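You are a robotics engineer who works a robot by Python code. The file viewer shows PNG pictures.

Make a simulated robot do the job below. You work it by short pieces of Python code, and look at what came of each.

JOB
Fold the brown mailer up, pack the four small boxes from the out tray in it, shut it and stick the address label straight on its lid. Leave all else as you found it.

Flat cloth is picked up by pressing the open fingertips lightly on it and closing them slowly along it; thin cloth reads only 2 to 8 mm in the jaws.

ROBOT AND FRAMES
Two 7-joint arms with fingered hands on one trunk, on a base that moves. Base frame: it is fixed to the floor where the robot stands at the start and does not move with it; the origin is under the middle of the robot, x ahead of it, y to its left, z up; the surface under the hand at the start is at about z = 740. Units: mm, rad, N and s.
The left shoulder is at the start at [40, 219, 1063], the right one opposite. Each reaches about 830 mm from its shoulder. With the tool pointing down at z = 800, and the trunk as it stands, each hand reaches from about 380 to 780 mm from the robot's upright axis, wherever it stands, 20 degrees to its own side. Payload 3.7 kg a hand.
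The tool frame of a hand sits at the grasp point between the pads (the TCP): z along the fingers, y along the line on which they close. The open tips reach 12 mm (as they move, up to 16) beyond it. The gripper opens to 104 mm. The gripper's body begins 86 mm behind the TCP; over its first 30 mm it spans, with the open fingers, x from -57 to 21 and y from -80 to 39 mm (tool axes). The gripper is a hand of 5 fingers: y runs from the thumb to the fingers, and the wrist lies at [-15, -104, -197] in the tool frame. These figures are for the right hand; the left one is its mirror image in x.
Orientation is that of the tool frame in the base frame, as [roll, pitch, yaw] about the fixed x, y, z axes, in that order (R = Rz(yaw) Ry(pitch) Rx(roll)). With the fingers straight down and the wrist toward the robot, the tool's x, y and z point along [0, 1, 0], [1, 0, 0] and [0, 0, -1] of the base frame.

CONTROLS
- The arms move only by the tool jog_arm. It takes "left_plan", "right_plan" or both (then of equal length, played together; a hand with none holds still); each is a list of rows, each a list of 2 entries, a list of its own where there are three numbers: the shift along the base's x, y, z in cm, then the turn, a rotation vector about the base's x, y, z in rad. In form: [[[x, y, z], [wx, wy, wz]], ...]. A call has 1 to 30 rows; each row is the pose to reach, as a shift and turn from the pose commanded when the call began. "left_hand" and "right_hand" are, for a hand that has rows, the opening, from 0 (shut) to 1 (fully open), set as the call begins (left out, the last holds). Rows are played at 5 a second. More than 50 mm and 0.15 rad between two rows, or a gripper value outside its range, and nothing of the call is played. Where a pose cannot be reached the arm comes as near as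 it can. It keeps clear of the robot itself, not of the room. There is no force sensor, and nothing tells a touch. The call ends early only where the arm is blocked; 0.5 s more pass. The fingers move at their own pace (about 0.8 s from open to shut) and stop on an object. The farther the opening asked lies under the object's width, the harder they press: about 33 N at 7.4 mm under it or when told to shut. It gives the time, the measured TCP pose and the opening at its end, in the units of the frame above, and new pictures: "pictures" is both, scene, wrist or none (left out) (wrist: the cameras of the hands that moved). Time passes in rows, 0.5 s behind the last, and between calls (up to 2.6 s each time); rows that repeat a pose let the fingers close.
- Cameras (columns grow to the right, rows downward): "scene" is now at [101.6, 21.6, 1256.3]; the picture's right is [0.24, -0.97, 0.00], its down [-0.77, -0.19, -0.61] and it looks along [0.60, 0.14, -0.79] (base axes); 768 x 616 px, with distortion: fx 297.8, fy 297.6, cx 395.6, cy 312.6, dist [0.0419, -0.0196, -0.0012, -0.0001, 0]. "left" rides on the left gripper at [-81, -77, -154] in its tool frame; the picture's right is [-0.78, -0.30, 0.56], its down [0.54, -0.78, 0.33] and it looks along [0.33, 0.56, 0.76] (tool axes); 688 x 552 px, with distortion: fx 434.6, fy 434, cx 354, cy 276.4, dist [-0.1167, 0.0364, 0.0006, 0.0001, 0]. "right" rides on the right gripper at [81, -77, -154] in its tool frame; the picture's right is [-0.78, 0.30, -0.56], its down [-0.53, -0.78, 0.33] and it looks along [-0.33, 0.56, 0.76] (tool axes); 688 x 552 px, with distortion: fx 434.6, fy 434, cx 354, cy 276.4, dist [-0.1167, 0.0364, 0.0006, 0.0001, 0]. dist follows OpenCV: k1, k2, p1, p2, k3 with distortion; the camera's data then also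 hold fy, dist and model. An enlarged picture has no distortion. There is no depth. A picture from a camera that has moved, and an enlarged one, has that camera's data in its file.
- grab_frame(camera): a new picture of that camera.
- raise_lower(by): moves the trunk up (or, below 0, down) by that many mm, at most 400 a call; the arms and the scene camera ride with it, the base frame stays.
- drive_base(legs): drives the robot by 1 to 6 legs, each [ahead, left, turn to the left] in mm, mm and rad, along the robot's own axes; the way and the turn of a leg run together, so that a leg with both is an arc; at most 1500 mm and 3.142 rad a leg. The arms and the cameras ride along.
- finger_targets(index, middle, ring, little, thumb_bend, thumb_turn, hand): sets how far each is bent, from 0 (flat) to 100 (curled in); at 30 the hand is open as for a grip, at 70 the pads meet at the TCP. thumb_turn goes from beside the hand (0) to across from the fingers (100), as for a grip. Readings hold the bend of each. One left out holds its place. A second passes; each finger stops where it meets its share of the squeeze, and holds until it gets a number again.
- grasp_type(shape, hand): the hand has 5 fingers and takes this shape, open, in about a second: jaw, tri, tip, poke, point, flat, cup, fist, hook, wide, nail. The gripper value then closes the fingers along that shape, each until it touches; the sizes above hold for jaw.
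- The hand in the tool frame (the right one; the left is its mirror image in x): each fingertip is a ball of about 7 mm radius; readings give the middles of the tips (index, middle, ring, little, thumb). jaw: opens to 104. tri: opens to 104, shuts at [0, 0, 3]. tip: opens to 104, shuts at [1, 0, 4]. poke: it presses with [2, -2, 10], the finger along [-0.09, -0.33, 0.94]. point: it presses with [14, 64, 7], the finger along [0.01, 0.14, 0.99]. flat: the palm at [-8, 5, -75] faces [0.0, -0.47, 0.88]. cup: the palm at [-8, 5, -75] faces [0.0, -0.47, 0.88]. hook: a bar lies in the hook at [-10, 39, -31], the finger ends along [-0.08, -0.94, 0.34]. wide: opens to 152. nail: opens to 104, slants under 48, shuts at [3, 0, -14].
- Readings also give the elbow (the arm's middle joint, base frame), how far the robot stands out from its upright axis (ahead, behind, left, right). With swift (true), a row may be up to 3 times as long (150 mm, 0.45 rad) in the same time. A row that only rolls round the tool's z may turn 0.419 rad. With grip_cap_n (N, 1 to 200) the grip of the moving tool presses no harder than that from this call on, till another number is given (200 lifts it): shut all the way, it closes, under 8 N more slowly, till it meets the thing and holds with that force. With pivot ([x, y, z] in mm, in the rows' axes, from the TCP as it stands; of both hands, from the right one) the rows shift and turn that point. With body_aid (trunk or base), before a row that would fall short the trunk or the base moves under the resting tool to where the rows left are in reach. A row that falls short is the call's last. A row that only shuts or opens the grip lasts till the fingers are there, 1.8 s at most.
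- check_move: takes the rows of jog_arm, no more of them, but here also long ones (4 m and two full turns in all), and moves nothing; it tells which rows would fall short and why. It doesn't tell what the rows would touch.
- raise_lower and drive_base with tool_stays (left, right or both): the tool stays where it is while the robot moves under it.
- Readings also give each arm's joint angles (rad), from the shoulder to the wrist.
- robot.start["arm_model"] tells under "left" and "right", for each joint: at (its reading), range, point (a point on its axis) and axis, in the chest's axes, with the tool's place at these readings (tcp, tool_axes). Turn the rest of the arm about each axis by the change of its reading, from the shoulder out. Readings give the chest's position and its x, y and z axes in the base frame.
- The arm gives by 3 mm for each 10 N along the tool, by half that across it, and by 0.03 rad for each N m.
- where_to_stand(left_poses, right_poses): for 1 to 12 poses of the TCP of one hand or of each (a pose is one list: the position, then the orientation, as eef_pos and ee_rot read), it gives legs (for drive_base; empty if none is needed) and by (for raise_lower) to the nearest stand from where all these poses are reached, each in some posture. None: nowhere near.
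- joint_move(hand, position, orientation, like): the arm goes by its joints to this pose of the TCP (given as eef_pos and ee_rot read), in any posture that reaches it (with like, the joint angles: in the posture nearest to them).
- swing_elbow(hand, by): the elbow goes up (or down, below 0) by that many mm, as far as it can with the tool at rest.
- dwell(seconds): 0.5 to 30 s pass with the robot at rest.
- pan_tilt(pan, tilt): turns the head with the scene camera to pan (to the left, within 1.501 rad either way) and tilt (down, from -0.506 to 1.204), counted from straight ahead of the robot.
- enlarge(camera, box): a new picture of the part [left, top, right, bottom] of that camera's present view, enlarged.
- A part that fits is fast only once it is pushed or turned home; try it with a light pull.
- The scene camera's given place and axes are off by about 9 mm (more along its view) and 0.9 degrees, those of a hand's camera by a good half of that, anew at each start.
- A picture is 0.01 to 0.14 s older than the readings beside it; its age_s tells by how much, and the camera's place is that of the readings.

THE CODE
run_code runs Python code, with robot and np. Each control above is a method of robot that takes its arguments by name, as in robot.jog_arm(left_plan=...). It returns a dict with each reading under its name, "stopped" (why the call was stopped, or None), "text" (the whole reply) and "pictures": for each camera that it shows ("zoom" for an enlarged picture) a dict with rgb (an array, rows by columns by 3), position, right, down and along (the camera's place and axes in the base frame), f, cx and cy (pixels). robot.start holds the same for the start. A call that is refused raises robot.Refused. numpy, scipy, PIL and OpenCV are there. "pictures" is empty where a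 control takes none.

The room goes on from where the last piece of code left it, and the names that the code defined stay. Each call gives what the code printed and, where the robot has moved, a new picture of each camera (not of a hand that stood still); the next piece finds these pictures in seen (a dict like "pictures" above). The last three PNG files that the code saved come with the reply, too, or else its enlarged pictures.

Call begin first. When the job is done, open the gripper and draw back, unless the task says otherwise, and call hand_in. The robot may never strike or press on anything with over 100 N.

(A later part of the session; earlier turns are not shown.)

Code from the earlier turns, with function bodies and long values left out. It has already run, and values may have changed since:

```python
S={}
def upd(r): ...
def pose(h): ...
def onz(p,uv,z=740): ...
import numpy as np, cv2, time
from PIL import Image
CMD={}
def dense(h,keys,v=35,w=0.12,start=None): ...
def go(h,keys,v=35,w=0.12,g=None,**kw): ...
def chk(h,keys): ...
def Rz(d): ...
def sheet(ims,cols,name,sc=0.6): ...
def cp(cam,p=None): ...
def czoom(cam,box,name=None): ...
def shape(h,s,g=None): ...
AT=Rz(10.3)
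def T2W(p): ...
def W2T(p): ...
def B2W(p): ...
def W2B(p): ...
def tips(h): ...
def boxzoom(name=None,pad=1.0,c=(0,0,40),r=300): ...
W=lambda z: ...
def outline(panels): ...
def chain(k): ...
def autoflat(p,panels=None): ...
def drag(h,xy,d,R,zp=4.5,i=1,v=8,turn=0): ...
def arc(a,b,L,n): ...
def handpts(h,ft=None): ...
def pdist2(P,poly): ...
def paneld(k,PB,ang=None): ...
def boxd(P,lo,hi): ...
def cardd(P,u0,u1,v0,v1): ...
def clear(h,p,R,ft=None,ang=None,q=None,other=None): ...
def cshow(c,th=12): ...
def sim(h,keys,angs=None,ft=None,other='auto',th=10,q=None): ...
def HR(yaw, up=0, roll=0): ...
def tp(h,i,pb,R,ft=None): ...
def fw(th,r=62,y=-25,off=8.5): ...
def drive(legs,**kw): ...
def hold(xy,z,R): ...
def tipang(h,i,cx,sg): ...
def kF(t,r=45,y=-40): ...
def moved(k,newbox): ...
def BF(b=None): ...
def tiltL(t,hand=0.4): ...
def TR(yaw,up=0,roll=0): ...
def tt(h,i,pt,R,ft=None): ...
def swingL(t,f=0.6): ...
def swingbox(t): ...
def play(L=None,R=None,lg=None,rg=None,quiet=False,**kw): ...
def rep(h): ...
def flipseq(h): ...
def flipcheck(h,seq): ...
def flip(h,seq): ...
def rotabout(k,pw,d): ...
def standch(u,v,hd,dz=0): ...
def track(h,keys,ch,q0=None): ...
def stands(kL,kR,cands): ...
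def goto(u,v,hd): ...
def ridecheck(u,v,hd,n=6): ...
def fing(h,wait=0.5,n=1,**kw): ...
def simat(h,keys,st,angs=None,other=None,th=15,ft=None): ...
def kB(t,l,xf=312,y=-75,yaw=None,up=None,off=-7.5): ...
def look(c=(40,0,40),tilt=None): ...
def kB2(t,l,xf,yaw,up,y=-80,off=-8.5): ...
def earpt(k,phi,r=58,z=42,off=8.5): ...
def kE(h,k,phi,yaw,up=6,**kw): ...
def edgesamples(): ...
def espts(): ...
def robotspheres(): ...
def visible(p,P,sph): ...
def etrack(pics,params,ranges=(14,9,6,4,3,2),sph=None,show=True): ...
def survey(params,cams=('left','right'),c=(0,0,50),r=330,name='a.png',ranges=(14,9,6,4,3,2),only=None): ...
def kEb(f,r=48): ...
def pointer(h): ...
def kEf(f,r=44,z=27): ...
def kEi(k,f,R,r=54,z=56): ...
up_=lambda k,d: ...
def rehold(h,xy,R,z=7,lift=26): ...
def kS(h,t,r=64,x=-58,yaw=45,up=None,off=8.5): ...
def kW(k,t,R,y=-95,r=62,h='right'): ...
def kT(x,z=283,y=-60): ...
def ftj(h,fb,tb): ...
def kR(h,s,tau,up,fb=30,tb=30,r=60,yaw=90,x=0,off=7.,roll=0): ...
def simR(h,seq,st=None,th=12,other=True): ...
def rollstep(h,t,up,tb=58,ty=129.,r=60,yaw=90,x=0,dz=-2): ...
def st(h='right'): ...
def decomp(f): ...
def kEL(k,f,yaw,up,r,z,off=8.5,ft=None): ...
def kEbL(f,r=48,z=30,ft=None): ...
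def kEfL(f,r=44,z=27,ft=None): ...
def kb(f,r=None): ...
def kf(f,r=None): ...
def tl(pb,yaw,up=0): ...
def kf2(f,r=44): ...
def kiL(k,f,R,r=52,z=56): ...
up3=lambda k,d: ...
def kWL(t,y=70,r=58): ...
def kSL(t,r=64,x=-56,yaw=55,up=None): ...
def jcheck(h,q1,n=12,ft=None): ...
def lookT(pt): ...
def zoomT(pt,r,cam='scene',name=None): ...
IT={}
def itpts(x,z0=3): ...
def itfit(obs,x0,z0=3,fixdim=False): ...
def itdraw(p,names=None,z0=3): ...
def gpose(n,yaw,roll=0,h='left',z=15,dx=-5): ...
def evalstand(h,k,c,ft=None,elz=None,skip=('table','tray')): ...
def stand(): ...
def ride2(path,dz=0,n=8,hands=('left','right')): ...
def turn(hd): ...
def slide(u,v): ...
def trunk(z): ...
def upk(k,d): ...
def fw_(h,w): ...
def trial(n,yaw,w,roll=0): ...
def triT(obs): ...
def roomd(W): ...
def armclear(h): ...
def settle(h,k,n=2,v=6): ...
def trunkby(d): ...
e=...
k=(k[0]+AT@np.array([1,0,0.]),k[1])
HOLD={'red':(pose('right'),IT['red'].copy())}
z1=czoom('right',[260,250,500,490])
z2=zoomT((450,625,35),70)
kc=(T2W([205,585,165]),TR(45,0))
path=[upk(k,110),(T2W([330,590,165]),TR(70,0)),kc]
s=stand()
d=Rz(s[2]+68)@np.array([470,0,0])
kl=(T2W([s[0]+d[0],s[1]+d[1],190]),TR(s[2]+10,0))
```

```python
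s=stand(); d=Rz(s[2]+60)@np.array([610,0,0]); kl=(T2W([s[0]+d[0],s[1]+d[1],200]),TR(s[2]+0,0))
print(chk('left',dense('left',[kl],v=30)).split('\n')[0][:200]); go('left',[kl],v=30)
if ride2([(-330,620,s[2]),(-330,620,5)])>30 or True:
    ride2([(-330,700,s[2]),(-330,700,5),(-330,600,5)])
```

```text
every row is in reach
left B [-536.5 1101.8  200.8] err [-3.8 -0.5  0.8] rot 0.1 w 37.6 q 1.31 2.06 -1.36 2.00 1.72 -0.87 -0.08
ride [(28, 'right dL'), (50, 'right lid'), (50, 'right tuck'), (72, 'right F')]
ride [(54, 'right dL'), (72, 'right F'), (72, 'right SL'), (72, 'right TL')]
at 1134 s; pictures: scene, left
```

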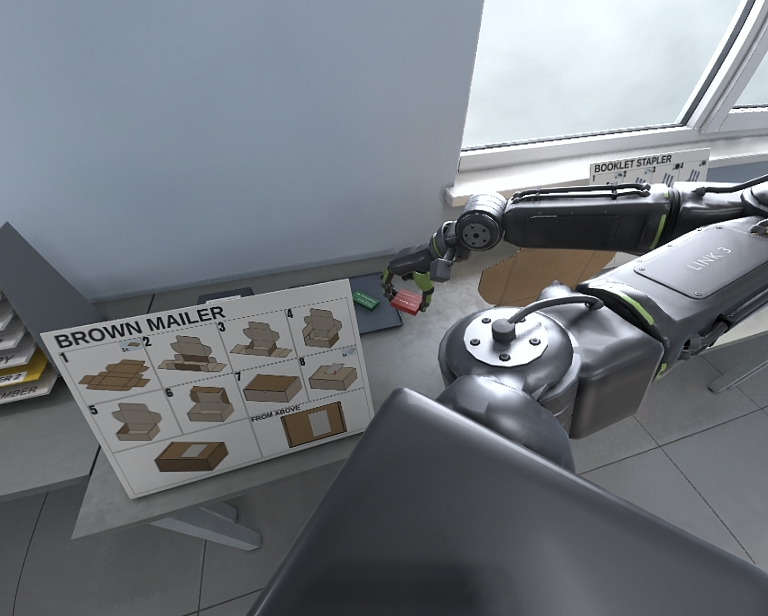

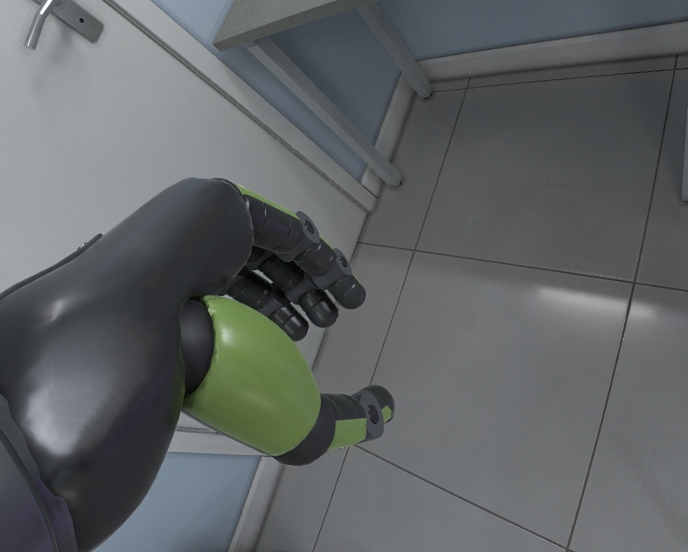

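```python
def toplace():
    s=stand(); c=ride2([(-340,700,s[2]),(-340,700,5),(-340,560,5)])
    assert c>25
    slide(-340,700); turn(5); slide(-340,560); look(c=(0,0,20))
toplace()
def inhand(n):
    (p,R),it=HOLD[n]; c=R.T@(T2W([it[0],it[1],3])-p); f=np.array(S['right_fingertips']); c[1]=(f[:2,1].mean()+f[4,1])/2; return c
def ppose(n,xy,dz=0):
    R=HR(0,0); c=inhand(n); return (B2W([xy[0],xy[1],2.2+dz])-R@c,R)
print(inhand('red'))
kp=ppose('red',(0,70))
path=[(B2W([-120,-20,170]),HR(0,0)),upk(kp,130)]
sim('right',path+[upk(kp,50),kp],th=15); go('right',path,v=22)
pics=survey(['u','v','yaw','F','B','lid'],cams=('right',))
```

```text
ride [(63, 'right dL'), (73, 'right F'), (73, 'right IL'), (73, 'right SL')]
drive None [-343.9  701.7] head 44.0
drive None [-344.8  699.1] head 4.9
drive None [-337.6  558.1] head 5.1
[-1.7 -2.1 13.7]
0 e0 m0.04 
1 e0 m0.33 
2 e0 m0.40 
3 e0 m0.48 base:1(index) table:3(index) IL:14(thumb)
right B [  4.3  71.6 145.4] err [ 2.2 -0.1 -0.5] rot 0.3 w 48.9 q 1.31 1.25 -1.38 2.18 0.91 -1.23 1.08
{'u': 135.0, 'v': 240.6, 'yaw': 1.8, 'F': 91.2, 'B': 88.3, 'lid': -0.0}
at 1144 s; pictures: scene, right, left, a.png
```

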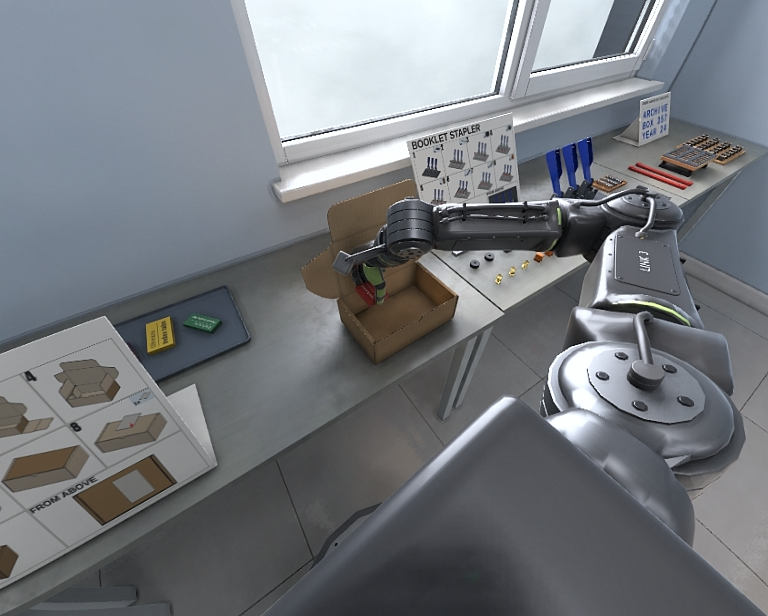

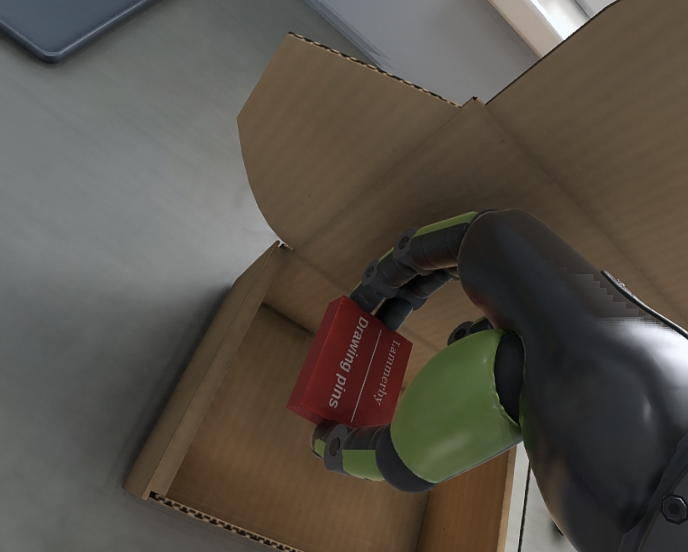

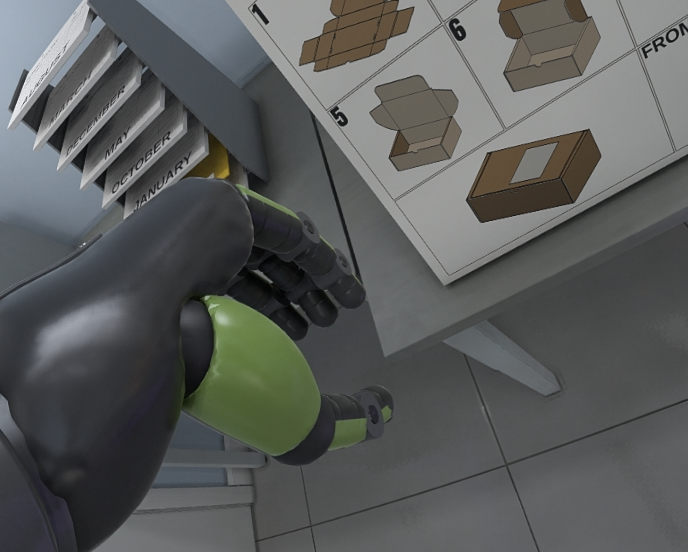

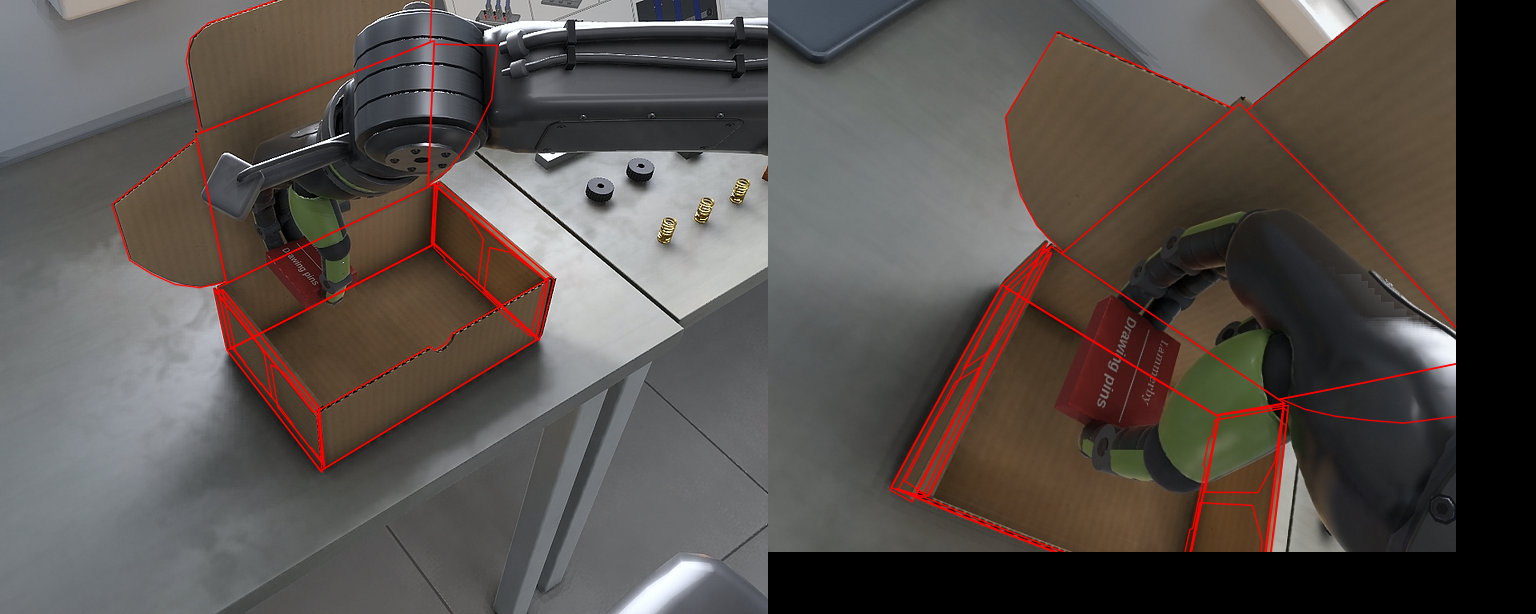

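```python
def place(n,xy,w):
    kp=ppose(n,xy)
    go('right',[upk(kp,100),upk(kp,20)],v=15,quiet=True)
    e=pose('right')[0]-CMD['right'][0]; kp=(kp[0]-e*np.array([1,1,1]),kp[1])
    go('right',[upk(kp,5),upk(kp,0)],v=2.5); print('tips',W2B(tips('right'))[[0,1,4]].round(1).tolist())
    play(R=[CMD['right']]*6,rg=min(1.,w/104),quiet=True)
    go('right',[upk(kp,25)],v=6,quiet=True); go('right',[upk(kp,130)],v=22,quiet=True)
place('red',(2,70),66)
z=boxzoom(c=(0,0,20),r=170,name='a.png')
```

```text
right B [ 3.9 71.2 17.6] err [3.4 1.  1.2] rot 0.5 w 48.7 q 1.02 1.18 -1.48 2.04 0.55 -1.00 1.24
tips [[34.6, 79.7, 14.0], [34.7, 61.8, 13.1], [-31.2, 73.4, 14.9]]
at 1153 s; pictures: scene, right, a.png
```

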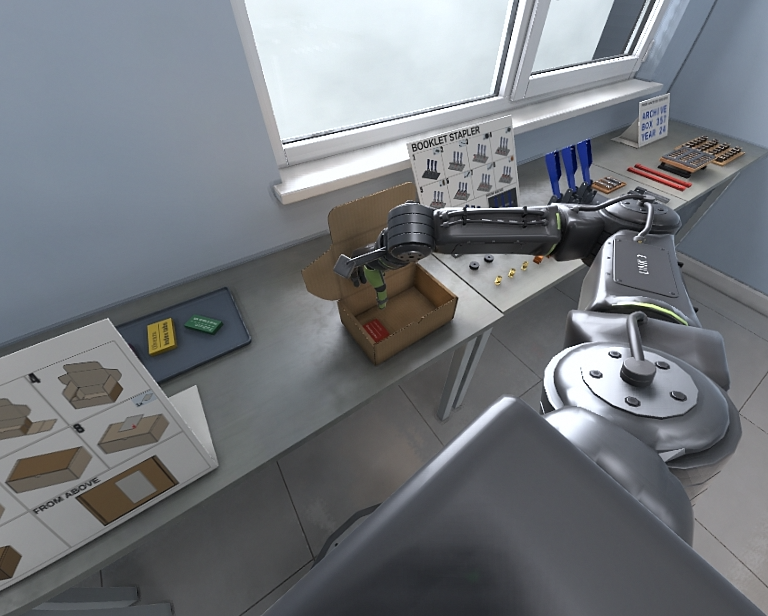

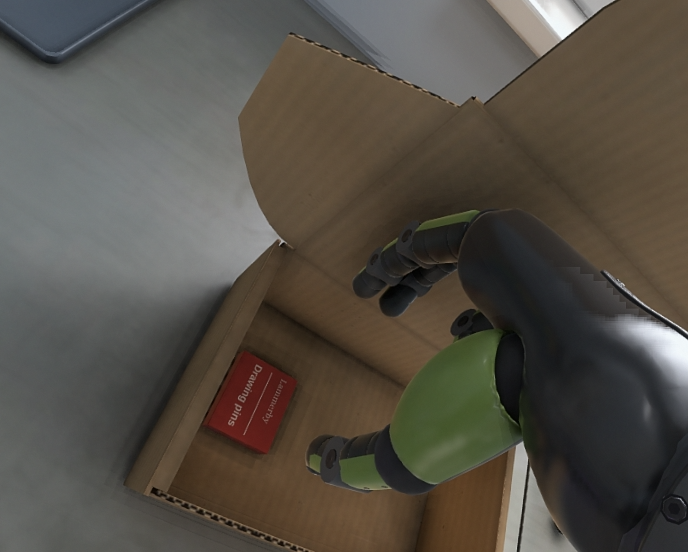

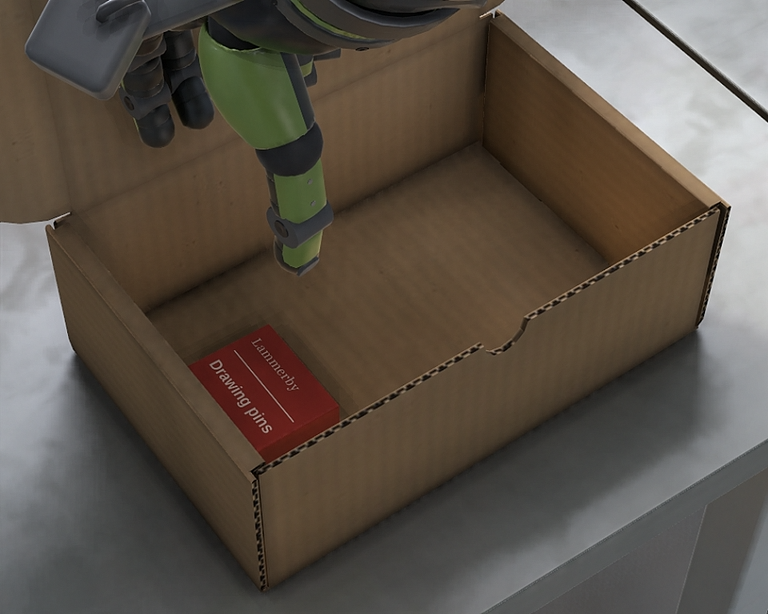

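```python
def carrypose():
    s=stand(); d=Rz(s[2]-59)@np.array([525,0,0]); return (T2W([s[0]+d[0],s[1]+d[1],165]),TR(s[2]+4,0))
def topick():
    go('right',[(B2W([-70,0,165]),HR(3,0)),carrypose()],v=28)
    s=stand(); c=ride2([(-345,700,s[2]),(-345,700,44),(-282,735,44)]); assert c>25
    slide(-345,700); turn(44); slide(-282,735)
def approach(n,yaw,w,dx=-1):
    k=gpose(n,yaw,0,h='right',z=14.5,dx=dx)
    path=[(T2W([330,640,165]),TR((yaw+48)/2,0)),upk(k,110),upk(k,26)]
    sim('right',path+[k],ft=None,th=0)
    go('right',path,v=22,g=min(1.,w/104),grip_cap_n=200)
    print(W2T(tips('right'))[[0,1,4]].round(1).tolist(),armclear('right'),W2T(S['right_elbow']))
    Image.fromarray(itdraw(cp('right'),[n])).save('a.png'); return k
topick(); lookT((400,700,0))
k=approach('green',39.6,93)
```

```text
right B [-164.6 -100.9  165.5] err [2.3 0.7 0.5] rot 0.3 w 69.1 q 1.25 2.16 -1.46 2.31 1.52 -0.69 0.12
ride [(47, 'right dL'), (71, 'right cardL'), (72, 'right IL'), (72, 'right SL')]
drive None [-346.   699.9] head 4.8
drive None [-344.7  700.4] head 43.6
drive None [-280.2  730.1] head 44.0
0 e0 m0.54 
1 e0 m0.74 
2 e0 m0.83 tray:25(middle)
3 e0 m0.87 tray:-1(middle)
right B [258.8 397.5  39.7] err [-0.3  1.6 -0.8] rot 0.2 w 95.2 q 1.02 1.59 -1.50 1.68 1.30 -0.46 0.34
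[[417.7, 687.2, 35.5], [426.7, 673.4, 35.8], [339.1, 611.8, 36.7]] tray:24(index) [126.3 382.5 370.9]
at 1166 s; pictures: scene, right, left, a.png
```

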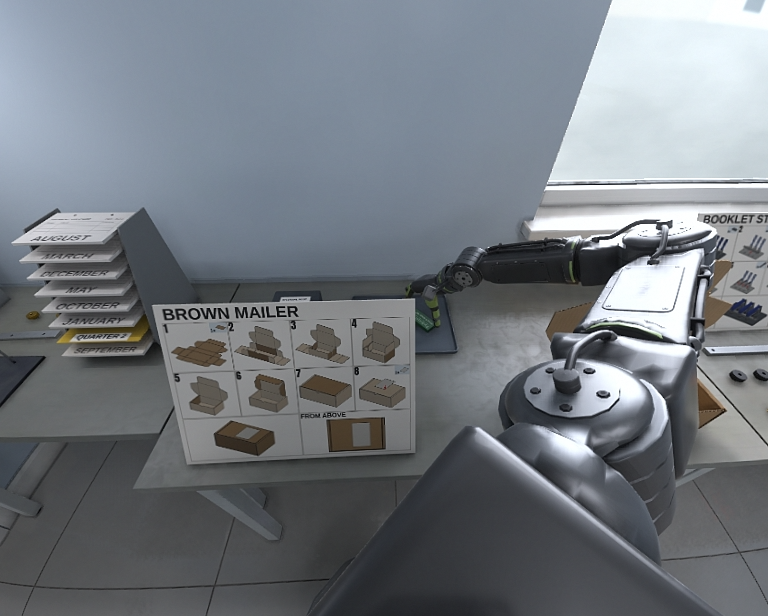

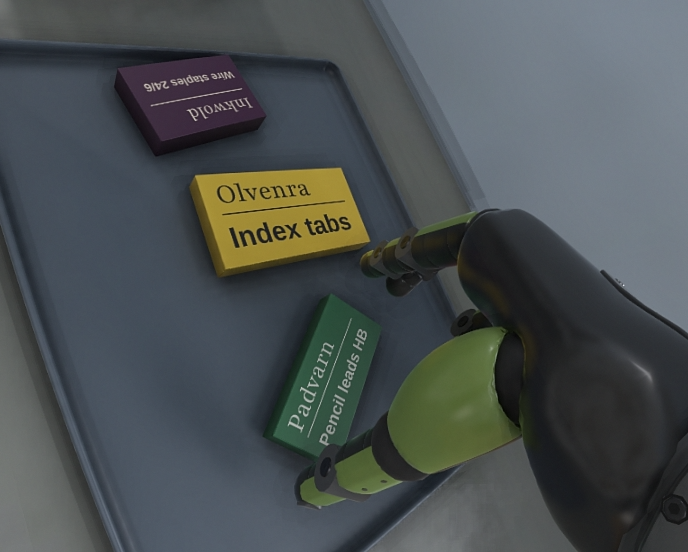

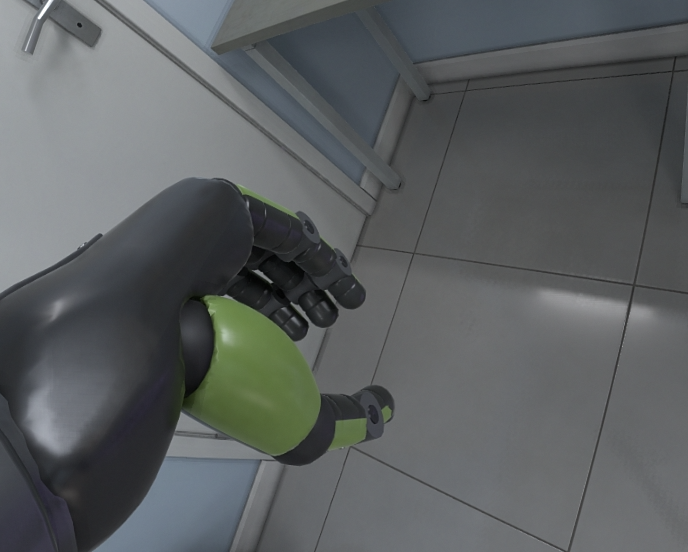

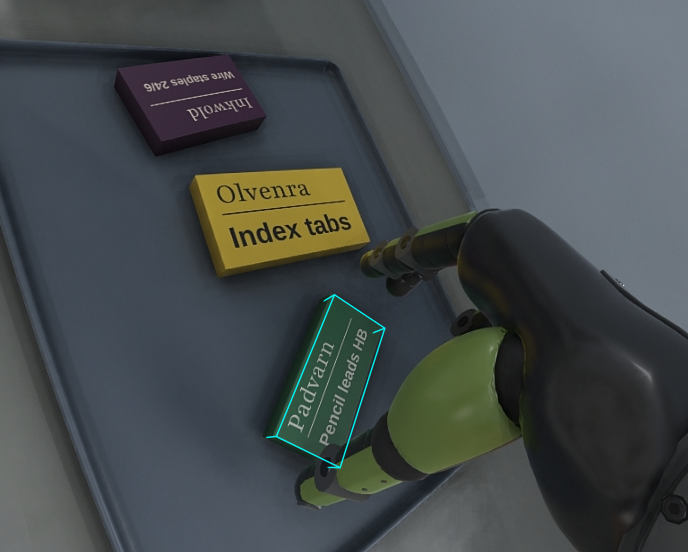

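```python
def grasp(n,k,w,cap=10):
    go('right',[upk(k,4)],v=6,quiet=True)
    e=pose('right')[0]-CMD['right'][0]; k=(k[0]-e*np.array([1,1,0]),k[1])
    go('right',[k],v=2); print(W2T(tips('right'))[[0,1,4]].round(1).tolist())
    play(R=[CMD['right']]*8,rg=max(0,(w-25)/104),grip_cap_n=cap); print(W2T(tips('right'))[[0,1,4]].round(1).tolist())
    HOLD[n]=(pose('right'),IT[n].copy())
    go('right',[upk(k,12)],v=4); return k
k=(k[0]+AT@np.array([-1,0,0.]),k[1])
k=grasp('green',k,77)
za=czoom('right',[220,220,500,520]); upd(robot.dwell(seconds=15)); zb=czoom('right',[220,220,500,520]); print(S['right_grip_width'])
sheet([za['rgb'],zb['rgb'],zoomT((382,644,20),70)['rgb']],3,'a.png',sc=0.85)
```

```text
right B [258.  396.5  14.7] err [0.5 1.3 0.2] rot 0.3 w 95.2 q 0.98 1.56 -1.53 1.65 1.24 -0.39 0.40
[[417.0, 686.2, 10.5], [426.7, 672.6, 11.9], [338.4, 610.8, 11.6]]
right B [256.5 396.2  14.5] err [-1.  1.  0.] rot 0.2 w 81.3 q 0.98 1.56 -1.53 1.65 1.24 -0.40 0.39
[[409.5, 680.1, 9.3], [420.3, 666.9, 11.0], [346.1, 617.5, 10.1]]
right B [258.6 396.5  26.3] err [ 1.   1.3 -0.2] rot 0.1 w 81.8 q 0.99 1.58 -1.51 1.67 1.26 -0.43 0.37
79.5
at 1186 s; pictures: scene, right, a.png
```

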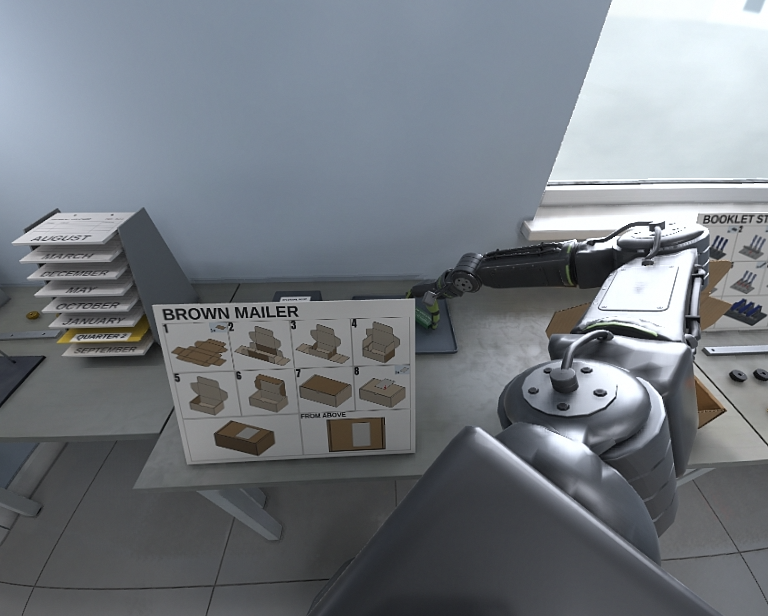

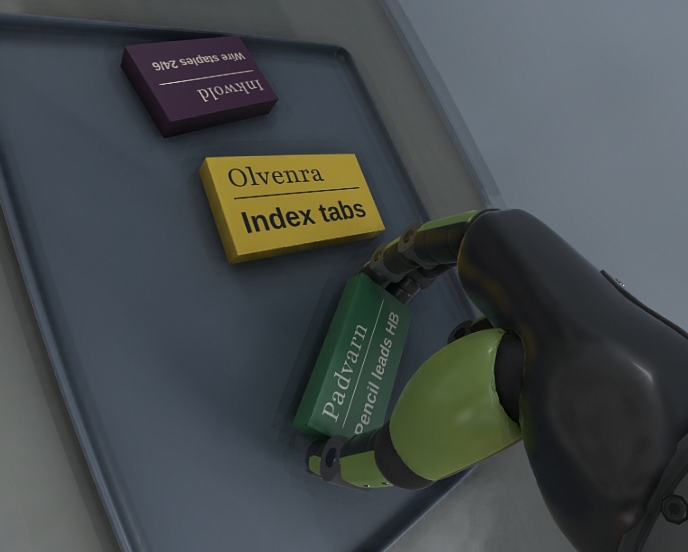

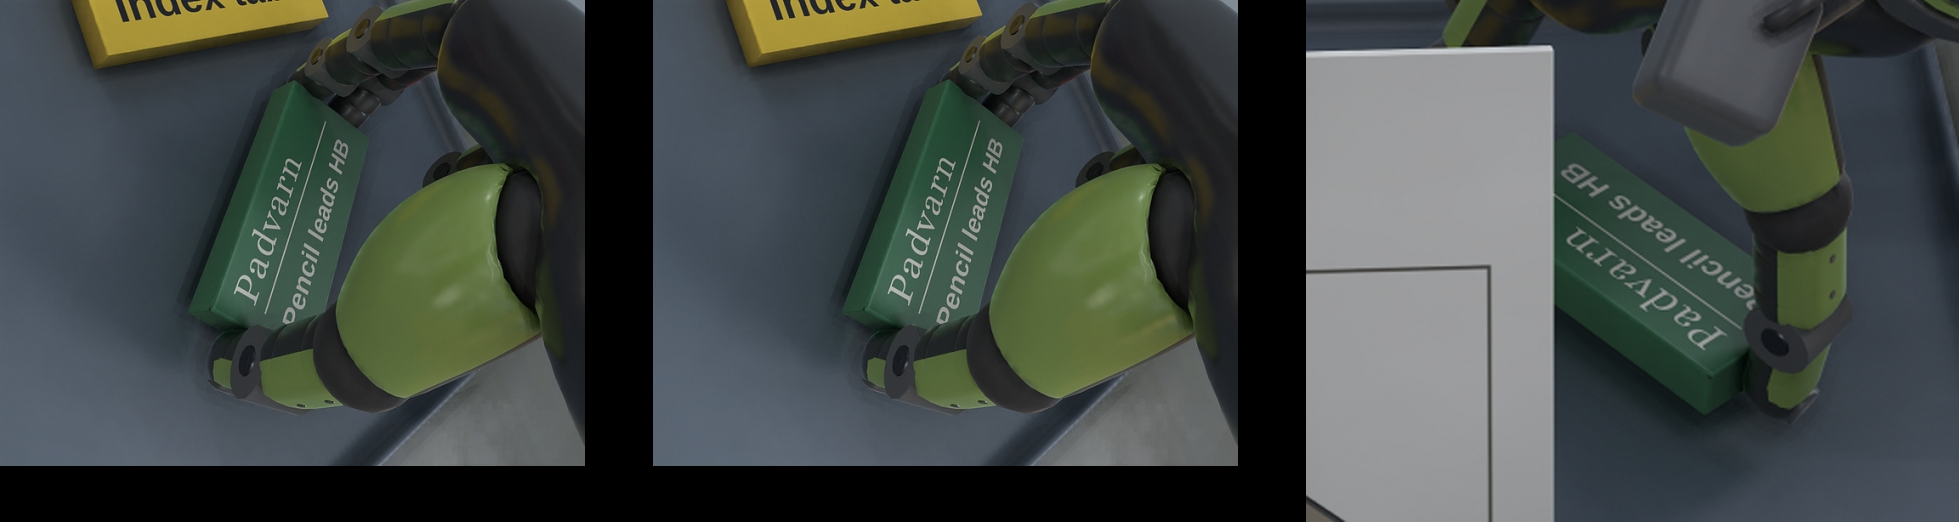

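```python
def tocarry(k):
    kc=(T2W([205,585,165]),TR(45,0))
    path=[upk(k,110),(T2W([320,610,165]),TR(45,0)),kc]
    go('right',path,v=18,w=0.08); toplace()
def hover(n,xy):
    kp=ppose(n,xy); path=[(B2W([-100,xy[1]*0.5,165]),HR(0,0)),upk(kp,130)]
    go('right',path,v=20)
    survey(['u','v','yaw'],cams=('right',),name=None)
    kp=ppose(n,xy); sim('right',[upk(kp,50),kp],th=15)
tocarry(k); hover('green',(2,26))
boxzoom(c=(0,0,60),r=170,name='a.png');
```

```text
right B [ 81.6 344.5 165.5] err [0.6 2.4 0.5] rot 0.3 w 79.4 q 1.22 2.27 -1.47 2.38 1.51 -0.65 0.15
ride [(60, 'right dL'), (72, 'right IL'), (72, 'right SL'), (72, 'right TL')]
drive None [-341.1  707.6] head 43.5
drive None [-338.4  704.7] head 5.4
drive None [-347.6  557.7] head 5.1
right B [ -0.1  30.3 141.3] err [-1.   1.5 -2.4] rot 0.2 w 78.7 q 1.19 1.38 -1.28 2.13 0.97 -1.11 0.93
{'u': 136.2, 'v': 239.9, 'yaw': 2.0}
0 e0 m0.46 lid:12(middle) B:12(middle)
1 e0 m0.54 base:-1(thumb) table:1(thumb) B:10(middle) F:14(thumb)
at 1200 s; pictures: scene, right, left, a.png
```

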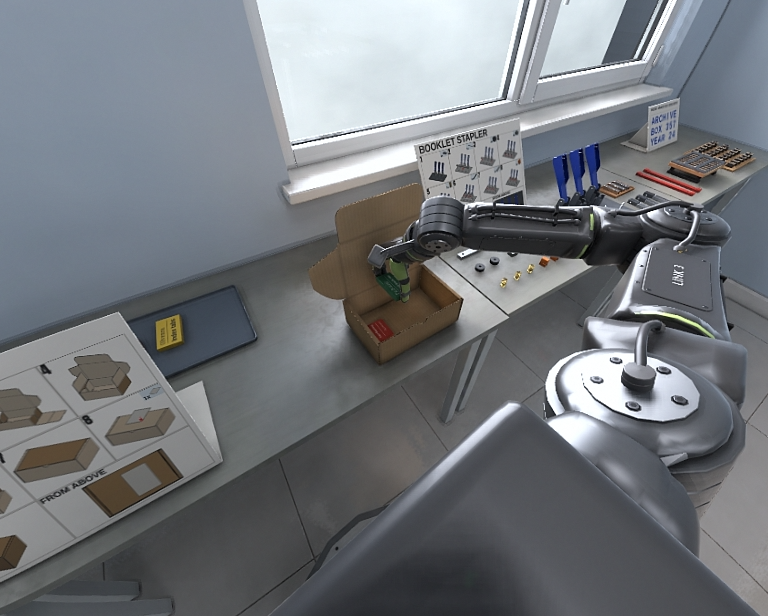

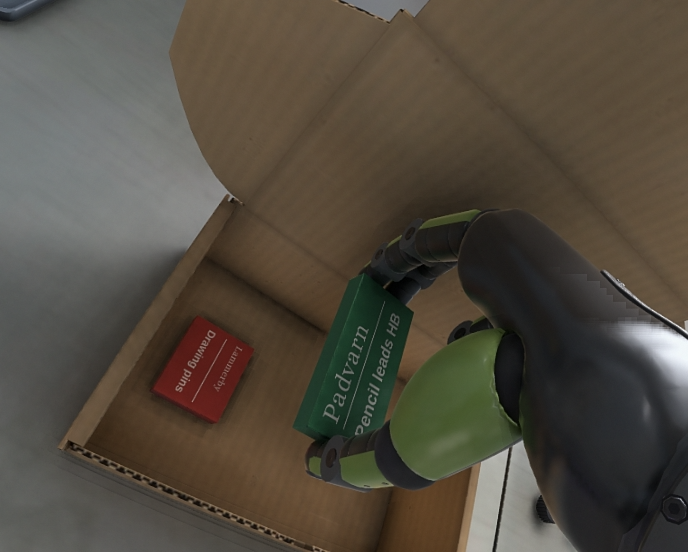

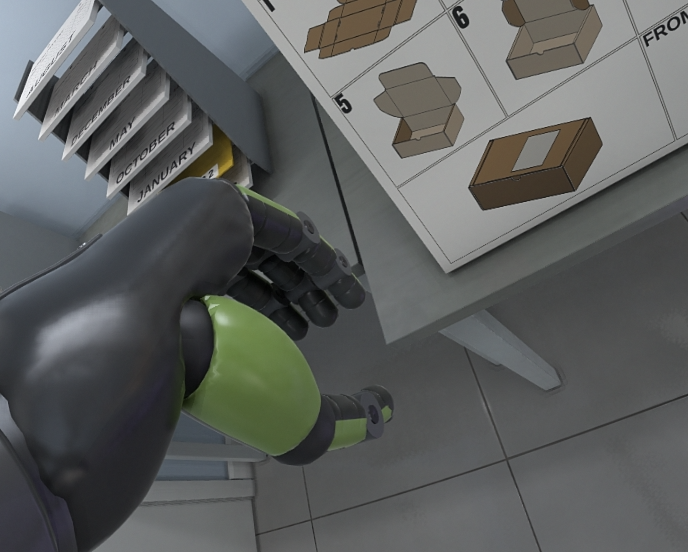

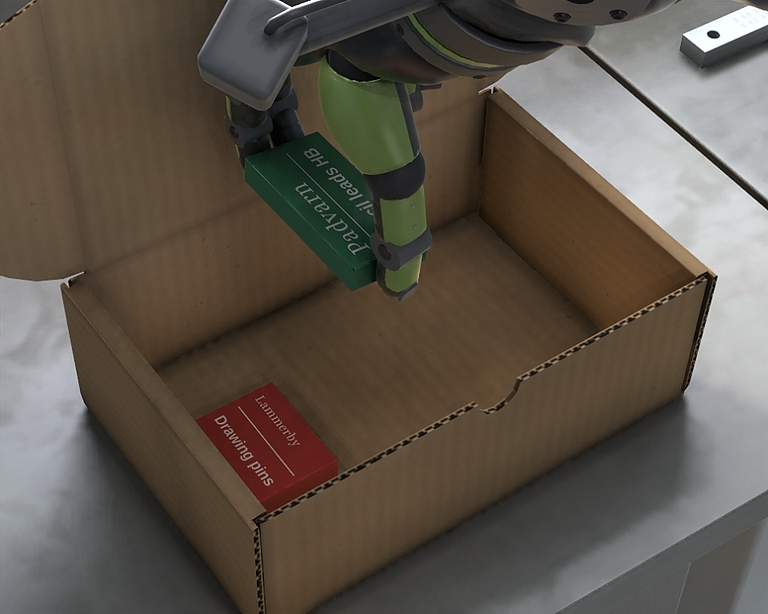

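```python
p=cp('right'); print([W2B(onz(p,uv,B2W([0,0,14.5])[2]))[0].round().tolist() for uv in ((200,316),(254,349),(218,422),(152,389))])
place('green',(0,26),90)
z=boxzoom(c=(0,0,20),r=170,name='b.png')
topick(); lookT((400,700,0))
k=approach('yellow',-3.8,104,dx=-6)
```

```text
[[29.0, 89.0, 14.0], [28.0, 45.0, 14.0], [-27.0, 46.0, 14.0], [-27.0, 92.0, 14.0]]
right B [-1.  29.5 15.9] err [-0.5  1.6  1.2] rot 0.3 w 77.6 q 0.97 1.28 -1.45 1.98 0.61 -0.85 1.13
tips [[43.7, 38.4, 11.5], [44.0, 20.2, 12.3], [-43.7, 29.5, 12.1]]
right B [-177.8  -99.1  164. ] err [ 0.2  1.2 -1. ] rot 0.2 w 88.0 q 1.22 2.20 -1.46 2.31 1.56 -0.66 0.07
ride [(48, 'right dL'), (71, 'right cardL'), (72, 'right F'), (72, 'right IL')]
drive None [-338.1  706.3] head 5.2
drive None [-342.   705.1] head 44.1
drive None [-283.   733.8] head 44.3
0 e0 m0.42 
1 e0 m0.62 
2 e0 m0.78 tray:26(index) cardL:30(fore)
3 e0 m0.82 tray:-0(index) cardL:31(fore)
right B [279.9 488.   40.4] err [ 0.7  0.5 -0.1] rot 0.3 w 97.4 q 1.03 1.23 -1.35 1.68 0.69 -1.20 1.52
[[456.4, 741.8, 37.9], [457.2, 724.1, 36.2], [339.4, 741.4, 39.8]] tray:25(middle) cardL:31(fore) [182.1 469.5 319. ]
at 1223 s; pictures: scene, right, left, b.png, a.png
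```

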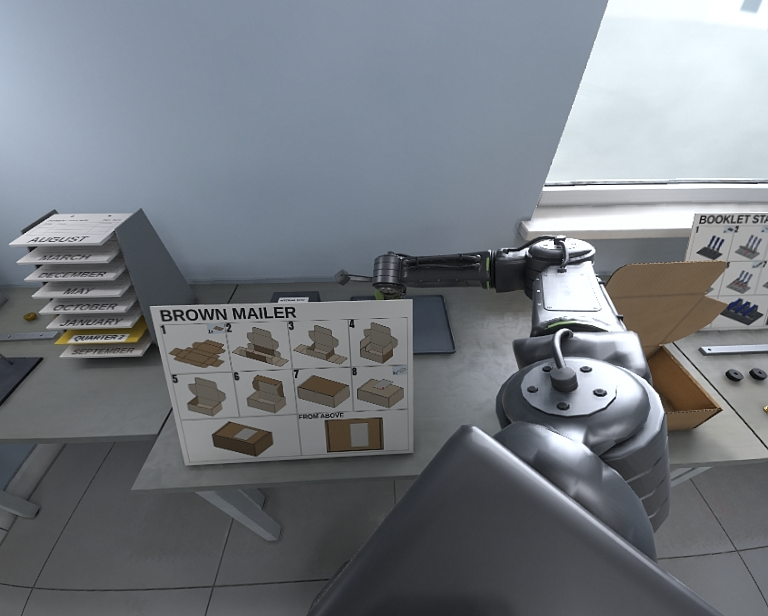

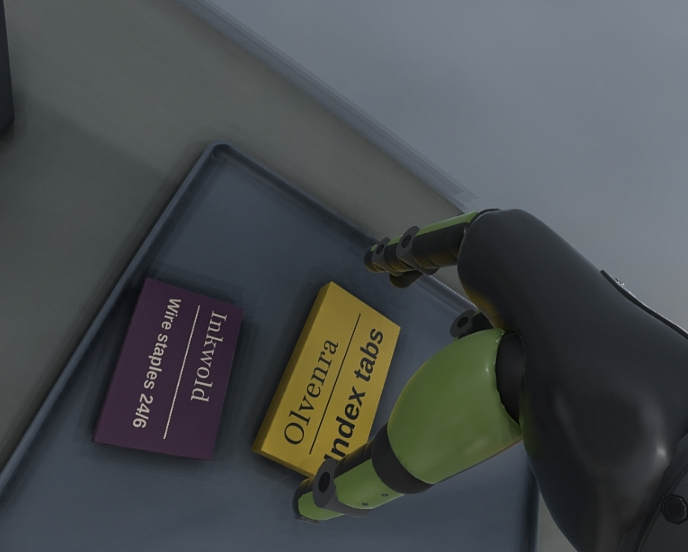

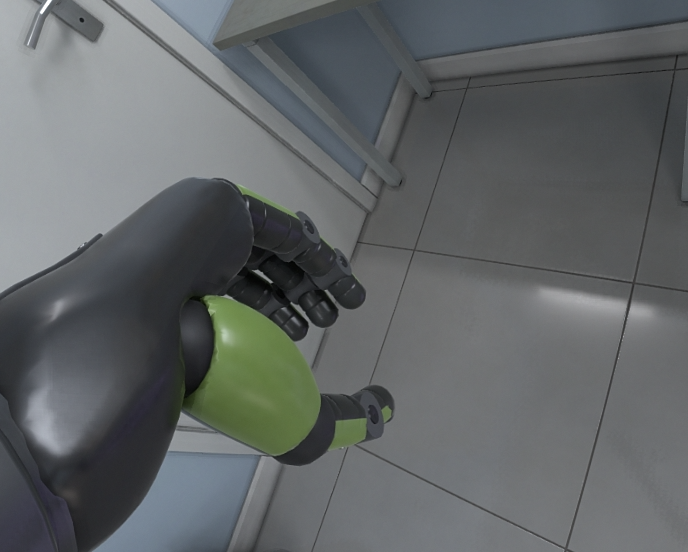

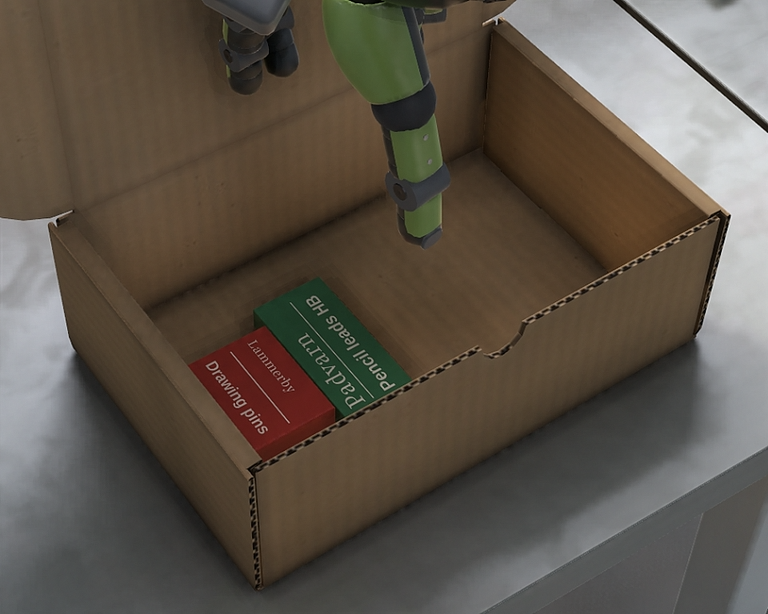

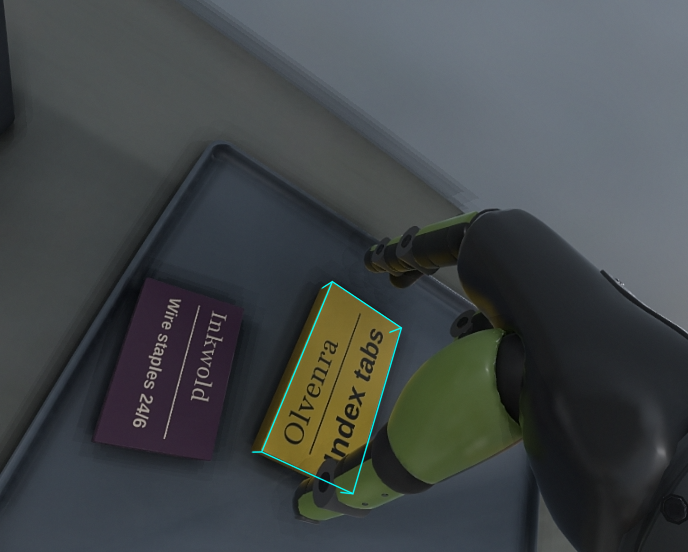

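```python
k=gpose('yellow',-3.8,0,h='right',z=14,dx=-8)
go('right',[upk(k,22)],v=5,quiet=True)
k=grasp('yellow',k,92,cap=12)
za=czoom('right',[220,220,500,520]); upd(robot.dwell(seconds=8)); zb=czoom('right',[220,220,500,520]); print(S['right_grip_width'],armclear('right'))
sheet([za['rgb'],zb['rgb']],2,'a.png',sc=0.85)
```

```text
right B [279.  488.3  14.5] err [-0.1 -0.4  0.5] rot 0.3 w 97.3 q 0.99 1.20 -1.36 1.64 0.65 -1.15 1.55
[[455.5, 742.1, 12.3], [456.2, 724.4, 10.5], [338.4, 741.7, 13.6]]
right B [279.1 488.2  14.4] err [-0.1 -0.5  0.4] rot 0.3 w 83.8 q 0.99 1.20 -1.36 1.64 0.65 -1.16 1.55
[[449.9, 742.9, 10.8], [450.2, 724.4, 12.0], [348.4, 740.7, 11.5]]
right B [279.5 489.4  26.7] err [0.4 0.7 0.7] rot 0.3 w 83.7 q 1.00 1.21 -1.35 1.66 0.67 -1.18 1.54
84.9 tray:11(middle) table:14(middle) cardL:31(fore)
at 1239 s; pictures: scene, right, a.png
```

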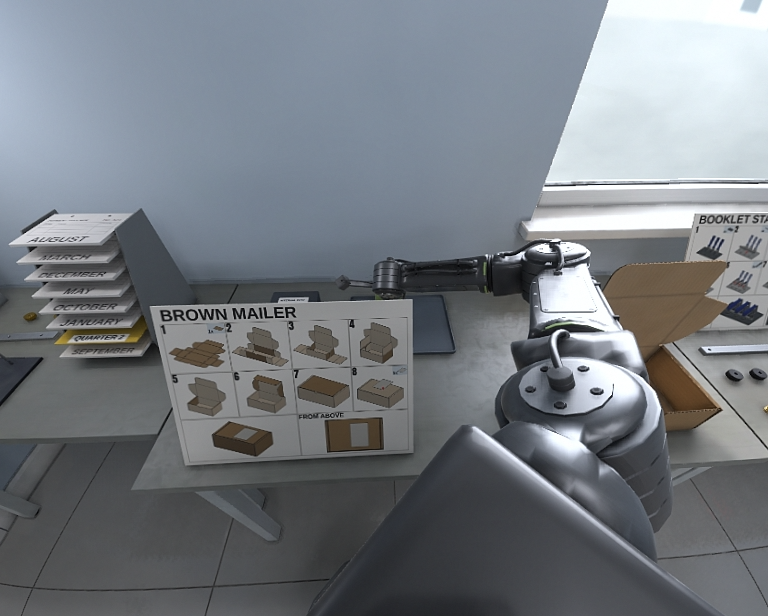

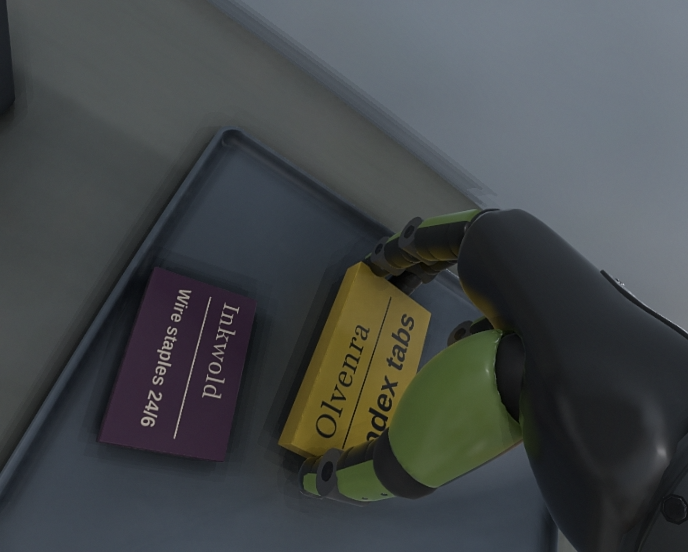

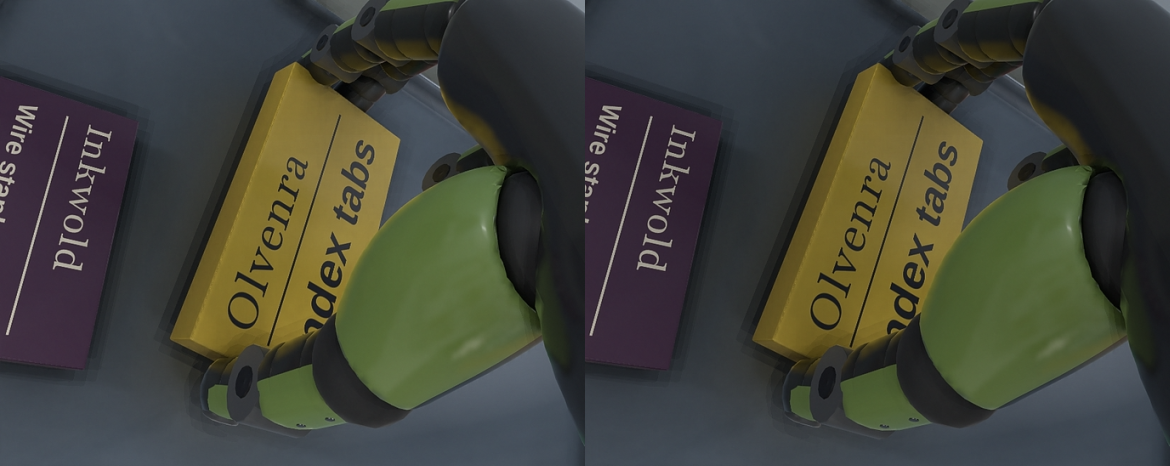

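```python
go('right',[upk(k,40)],v=6); upd(robot.dwell(seconds=4))
zc=czoom('right',[220,220,500,520]); sheet([zb['rgb'],zc['rgb']],2,'a.png',sc=0.85)
```

```text
right B [278.6 487.9  55.2] err [-0.5 -0.8  1.2] rot 0.2 w 84.9 q 1.08 1.24 -1.37 1.70 0.72 -1.22 1.51
at 1245 s; pictures: scene, right, a.png
```

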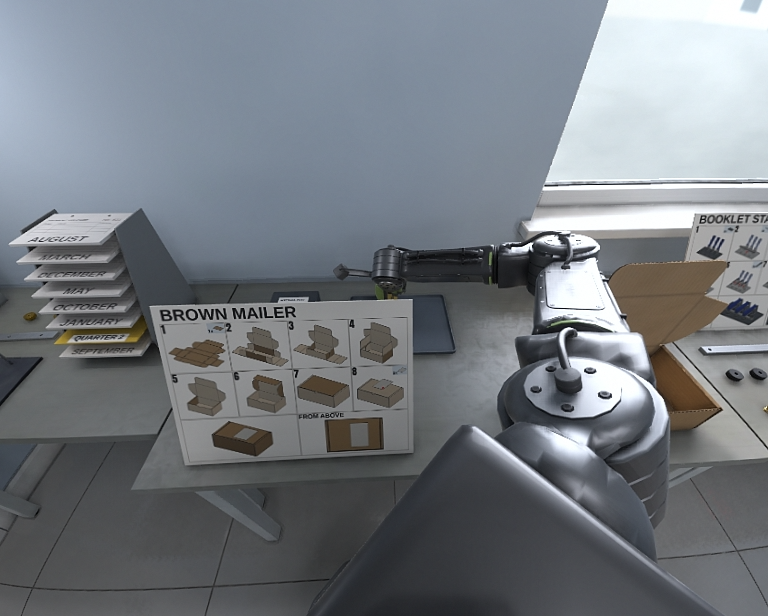

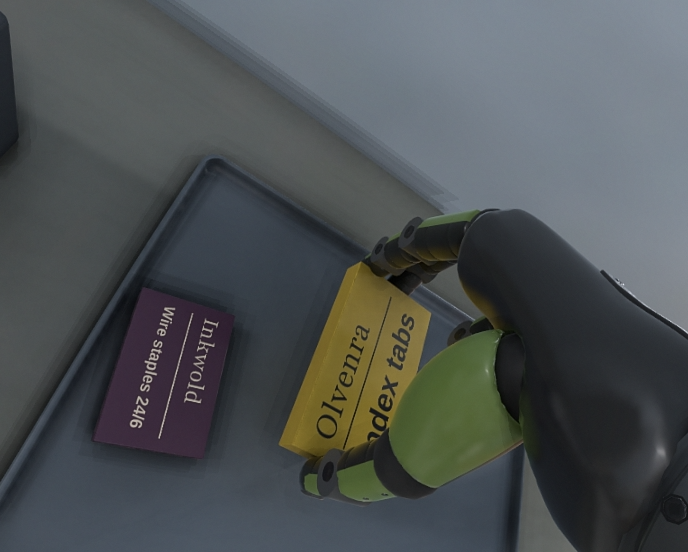

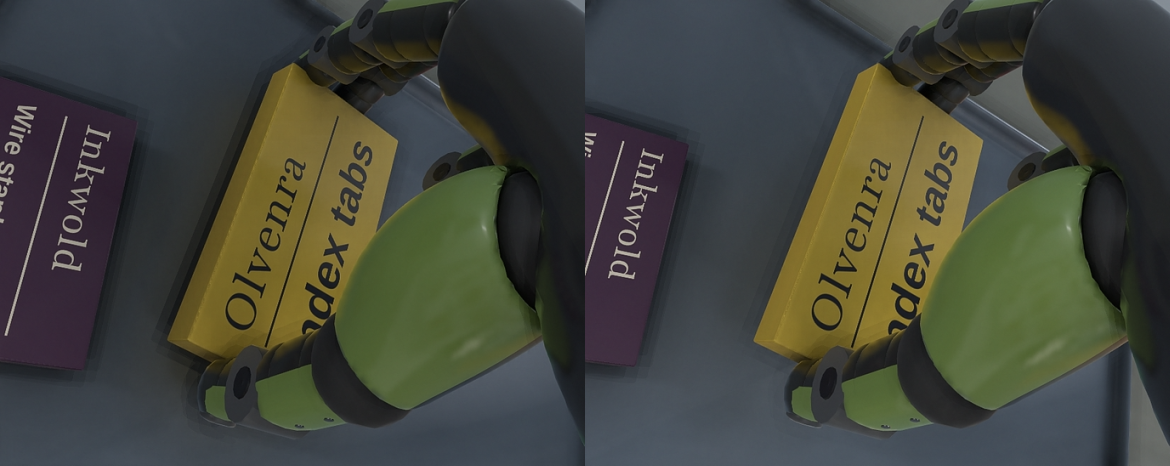

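```python
kc=(T2W([205,585,165]),TR(45,0))
path=[upk(k,110),(T2W([365,650,165]),TR(25,0)),(T2W([300,600,165]),TR(45,0)),kc]
sim('right',path); go('right',path,v=18,w=0.08); toplace()
print(inhand('yellow')); hover('yellow',(0,-65))
boxzoom(c=(0,0,60),r=170,name='a.png');
```

```text
0 e0 m0.63 
1 e0 m0.57 
2 e0 m0.45 
3 e0 m0.12 
right B [ 82.5 342.6 164.4] err [ 2.   0.  -0.6] rot 0.2 w 84.5 q 1.23 2.27 -1.50 2.38 1.48 -0.64 0.16
ride [(56, 'right dL'), (71, 'right IL'), (71, 'right TL'), (72, 'right F')]
drive None [-339.2  697.8] head 44.5
drive None [-335.2  701.8] head 4.9
drive None [-345.1  558. ] head 4.7
[-6.7  0.3 11.4]
right B [  0.8 -56.8 142.6] err [ 1.2  1.6 -1. ] rot 0.4 w 83.8 q 1.19 1.52 -1.31 1.97 1.14 -0.91 0.64
{'u': 135.6, 'v': 240.0, 'yaw': 1.6}
0 e0 m0.60 lid:10(middle) B:10(middle) F:10(thumb)
1 e0 m0.68 base:-1(middle) table:1(middle) TR:3(little) IR:3(little) eBR:6(little) B:8(middle) SR:9(little) F:10(thumb) eFR:14(little)
at 1260 s; pictures: scene, right, left, a.png
```

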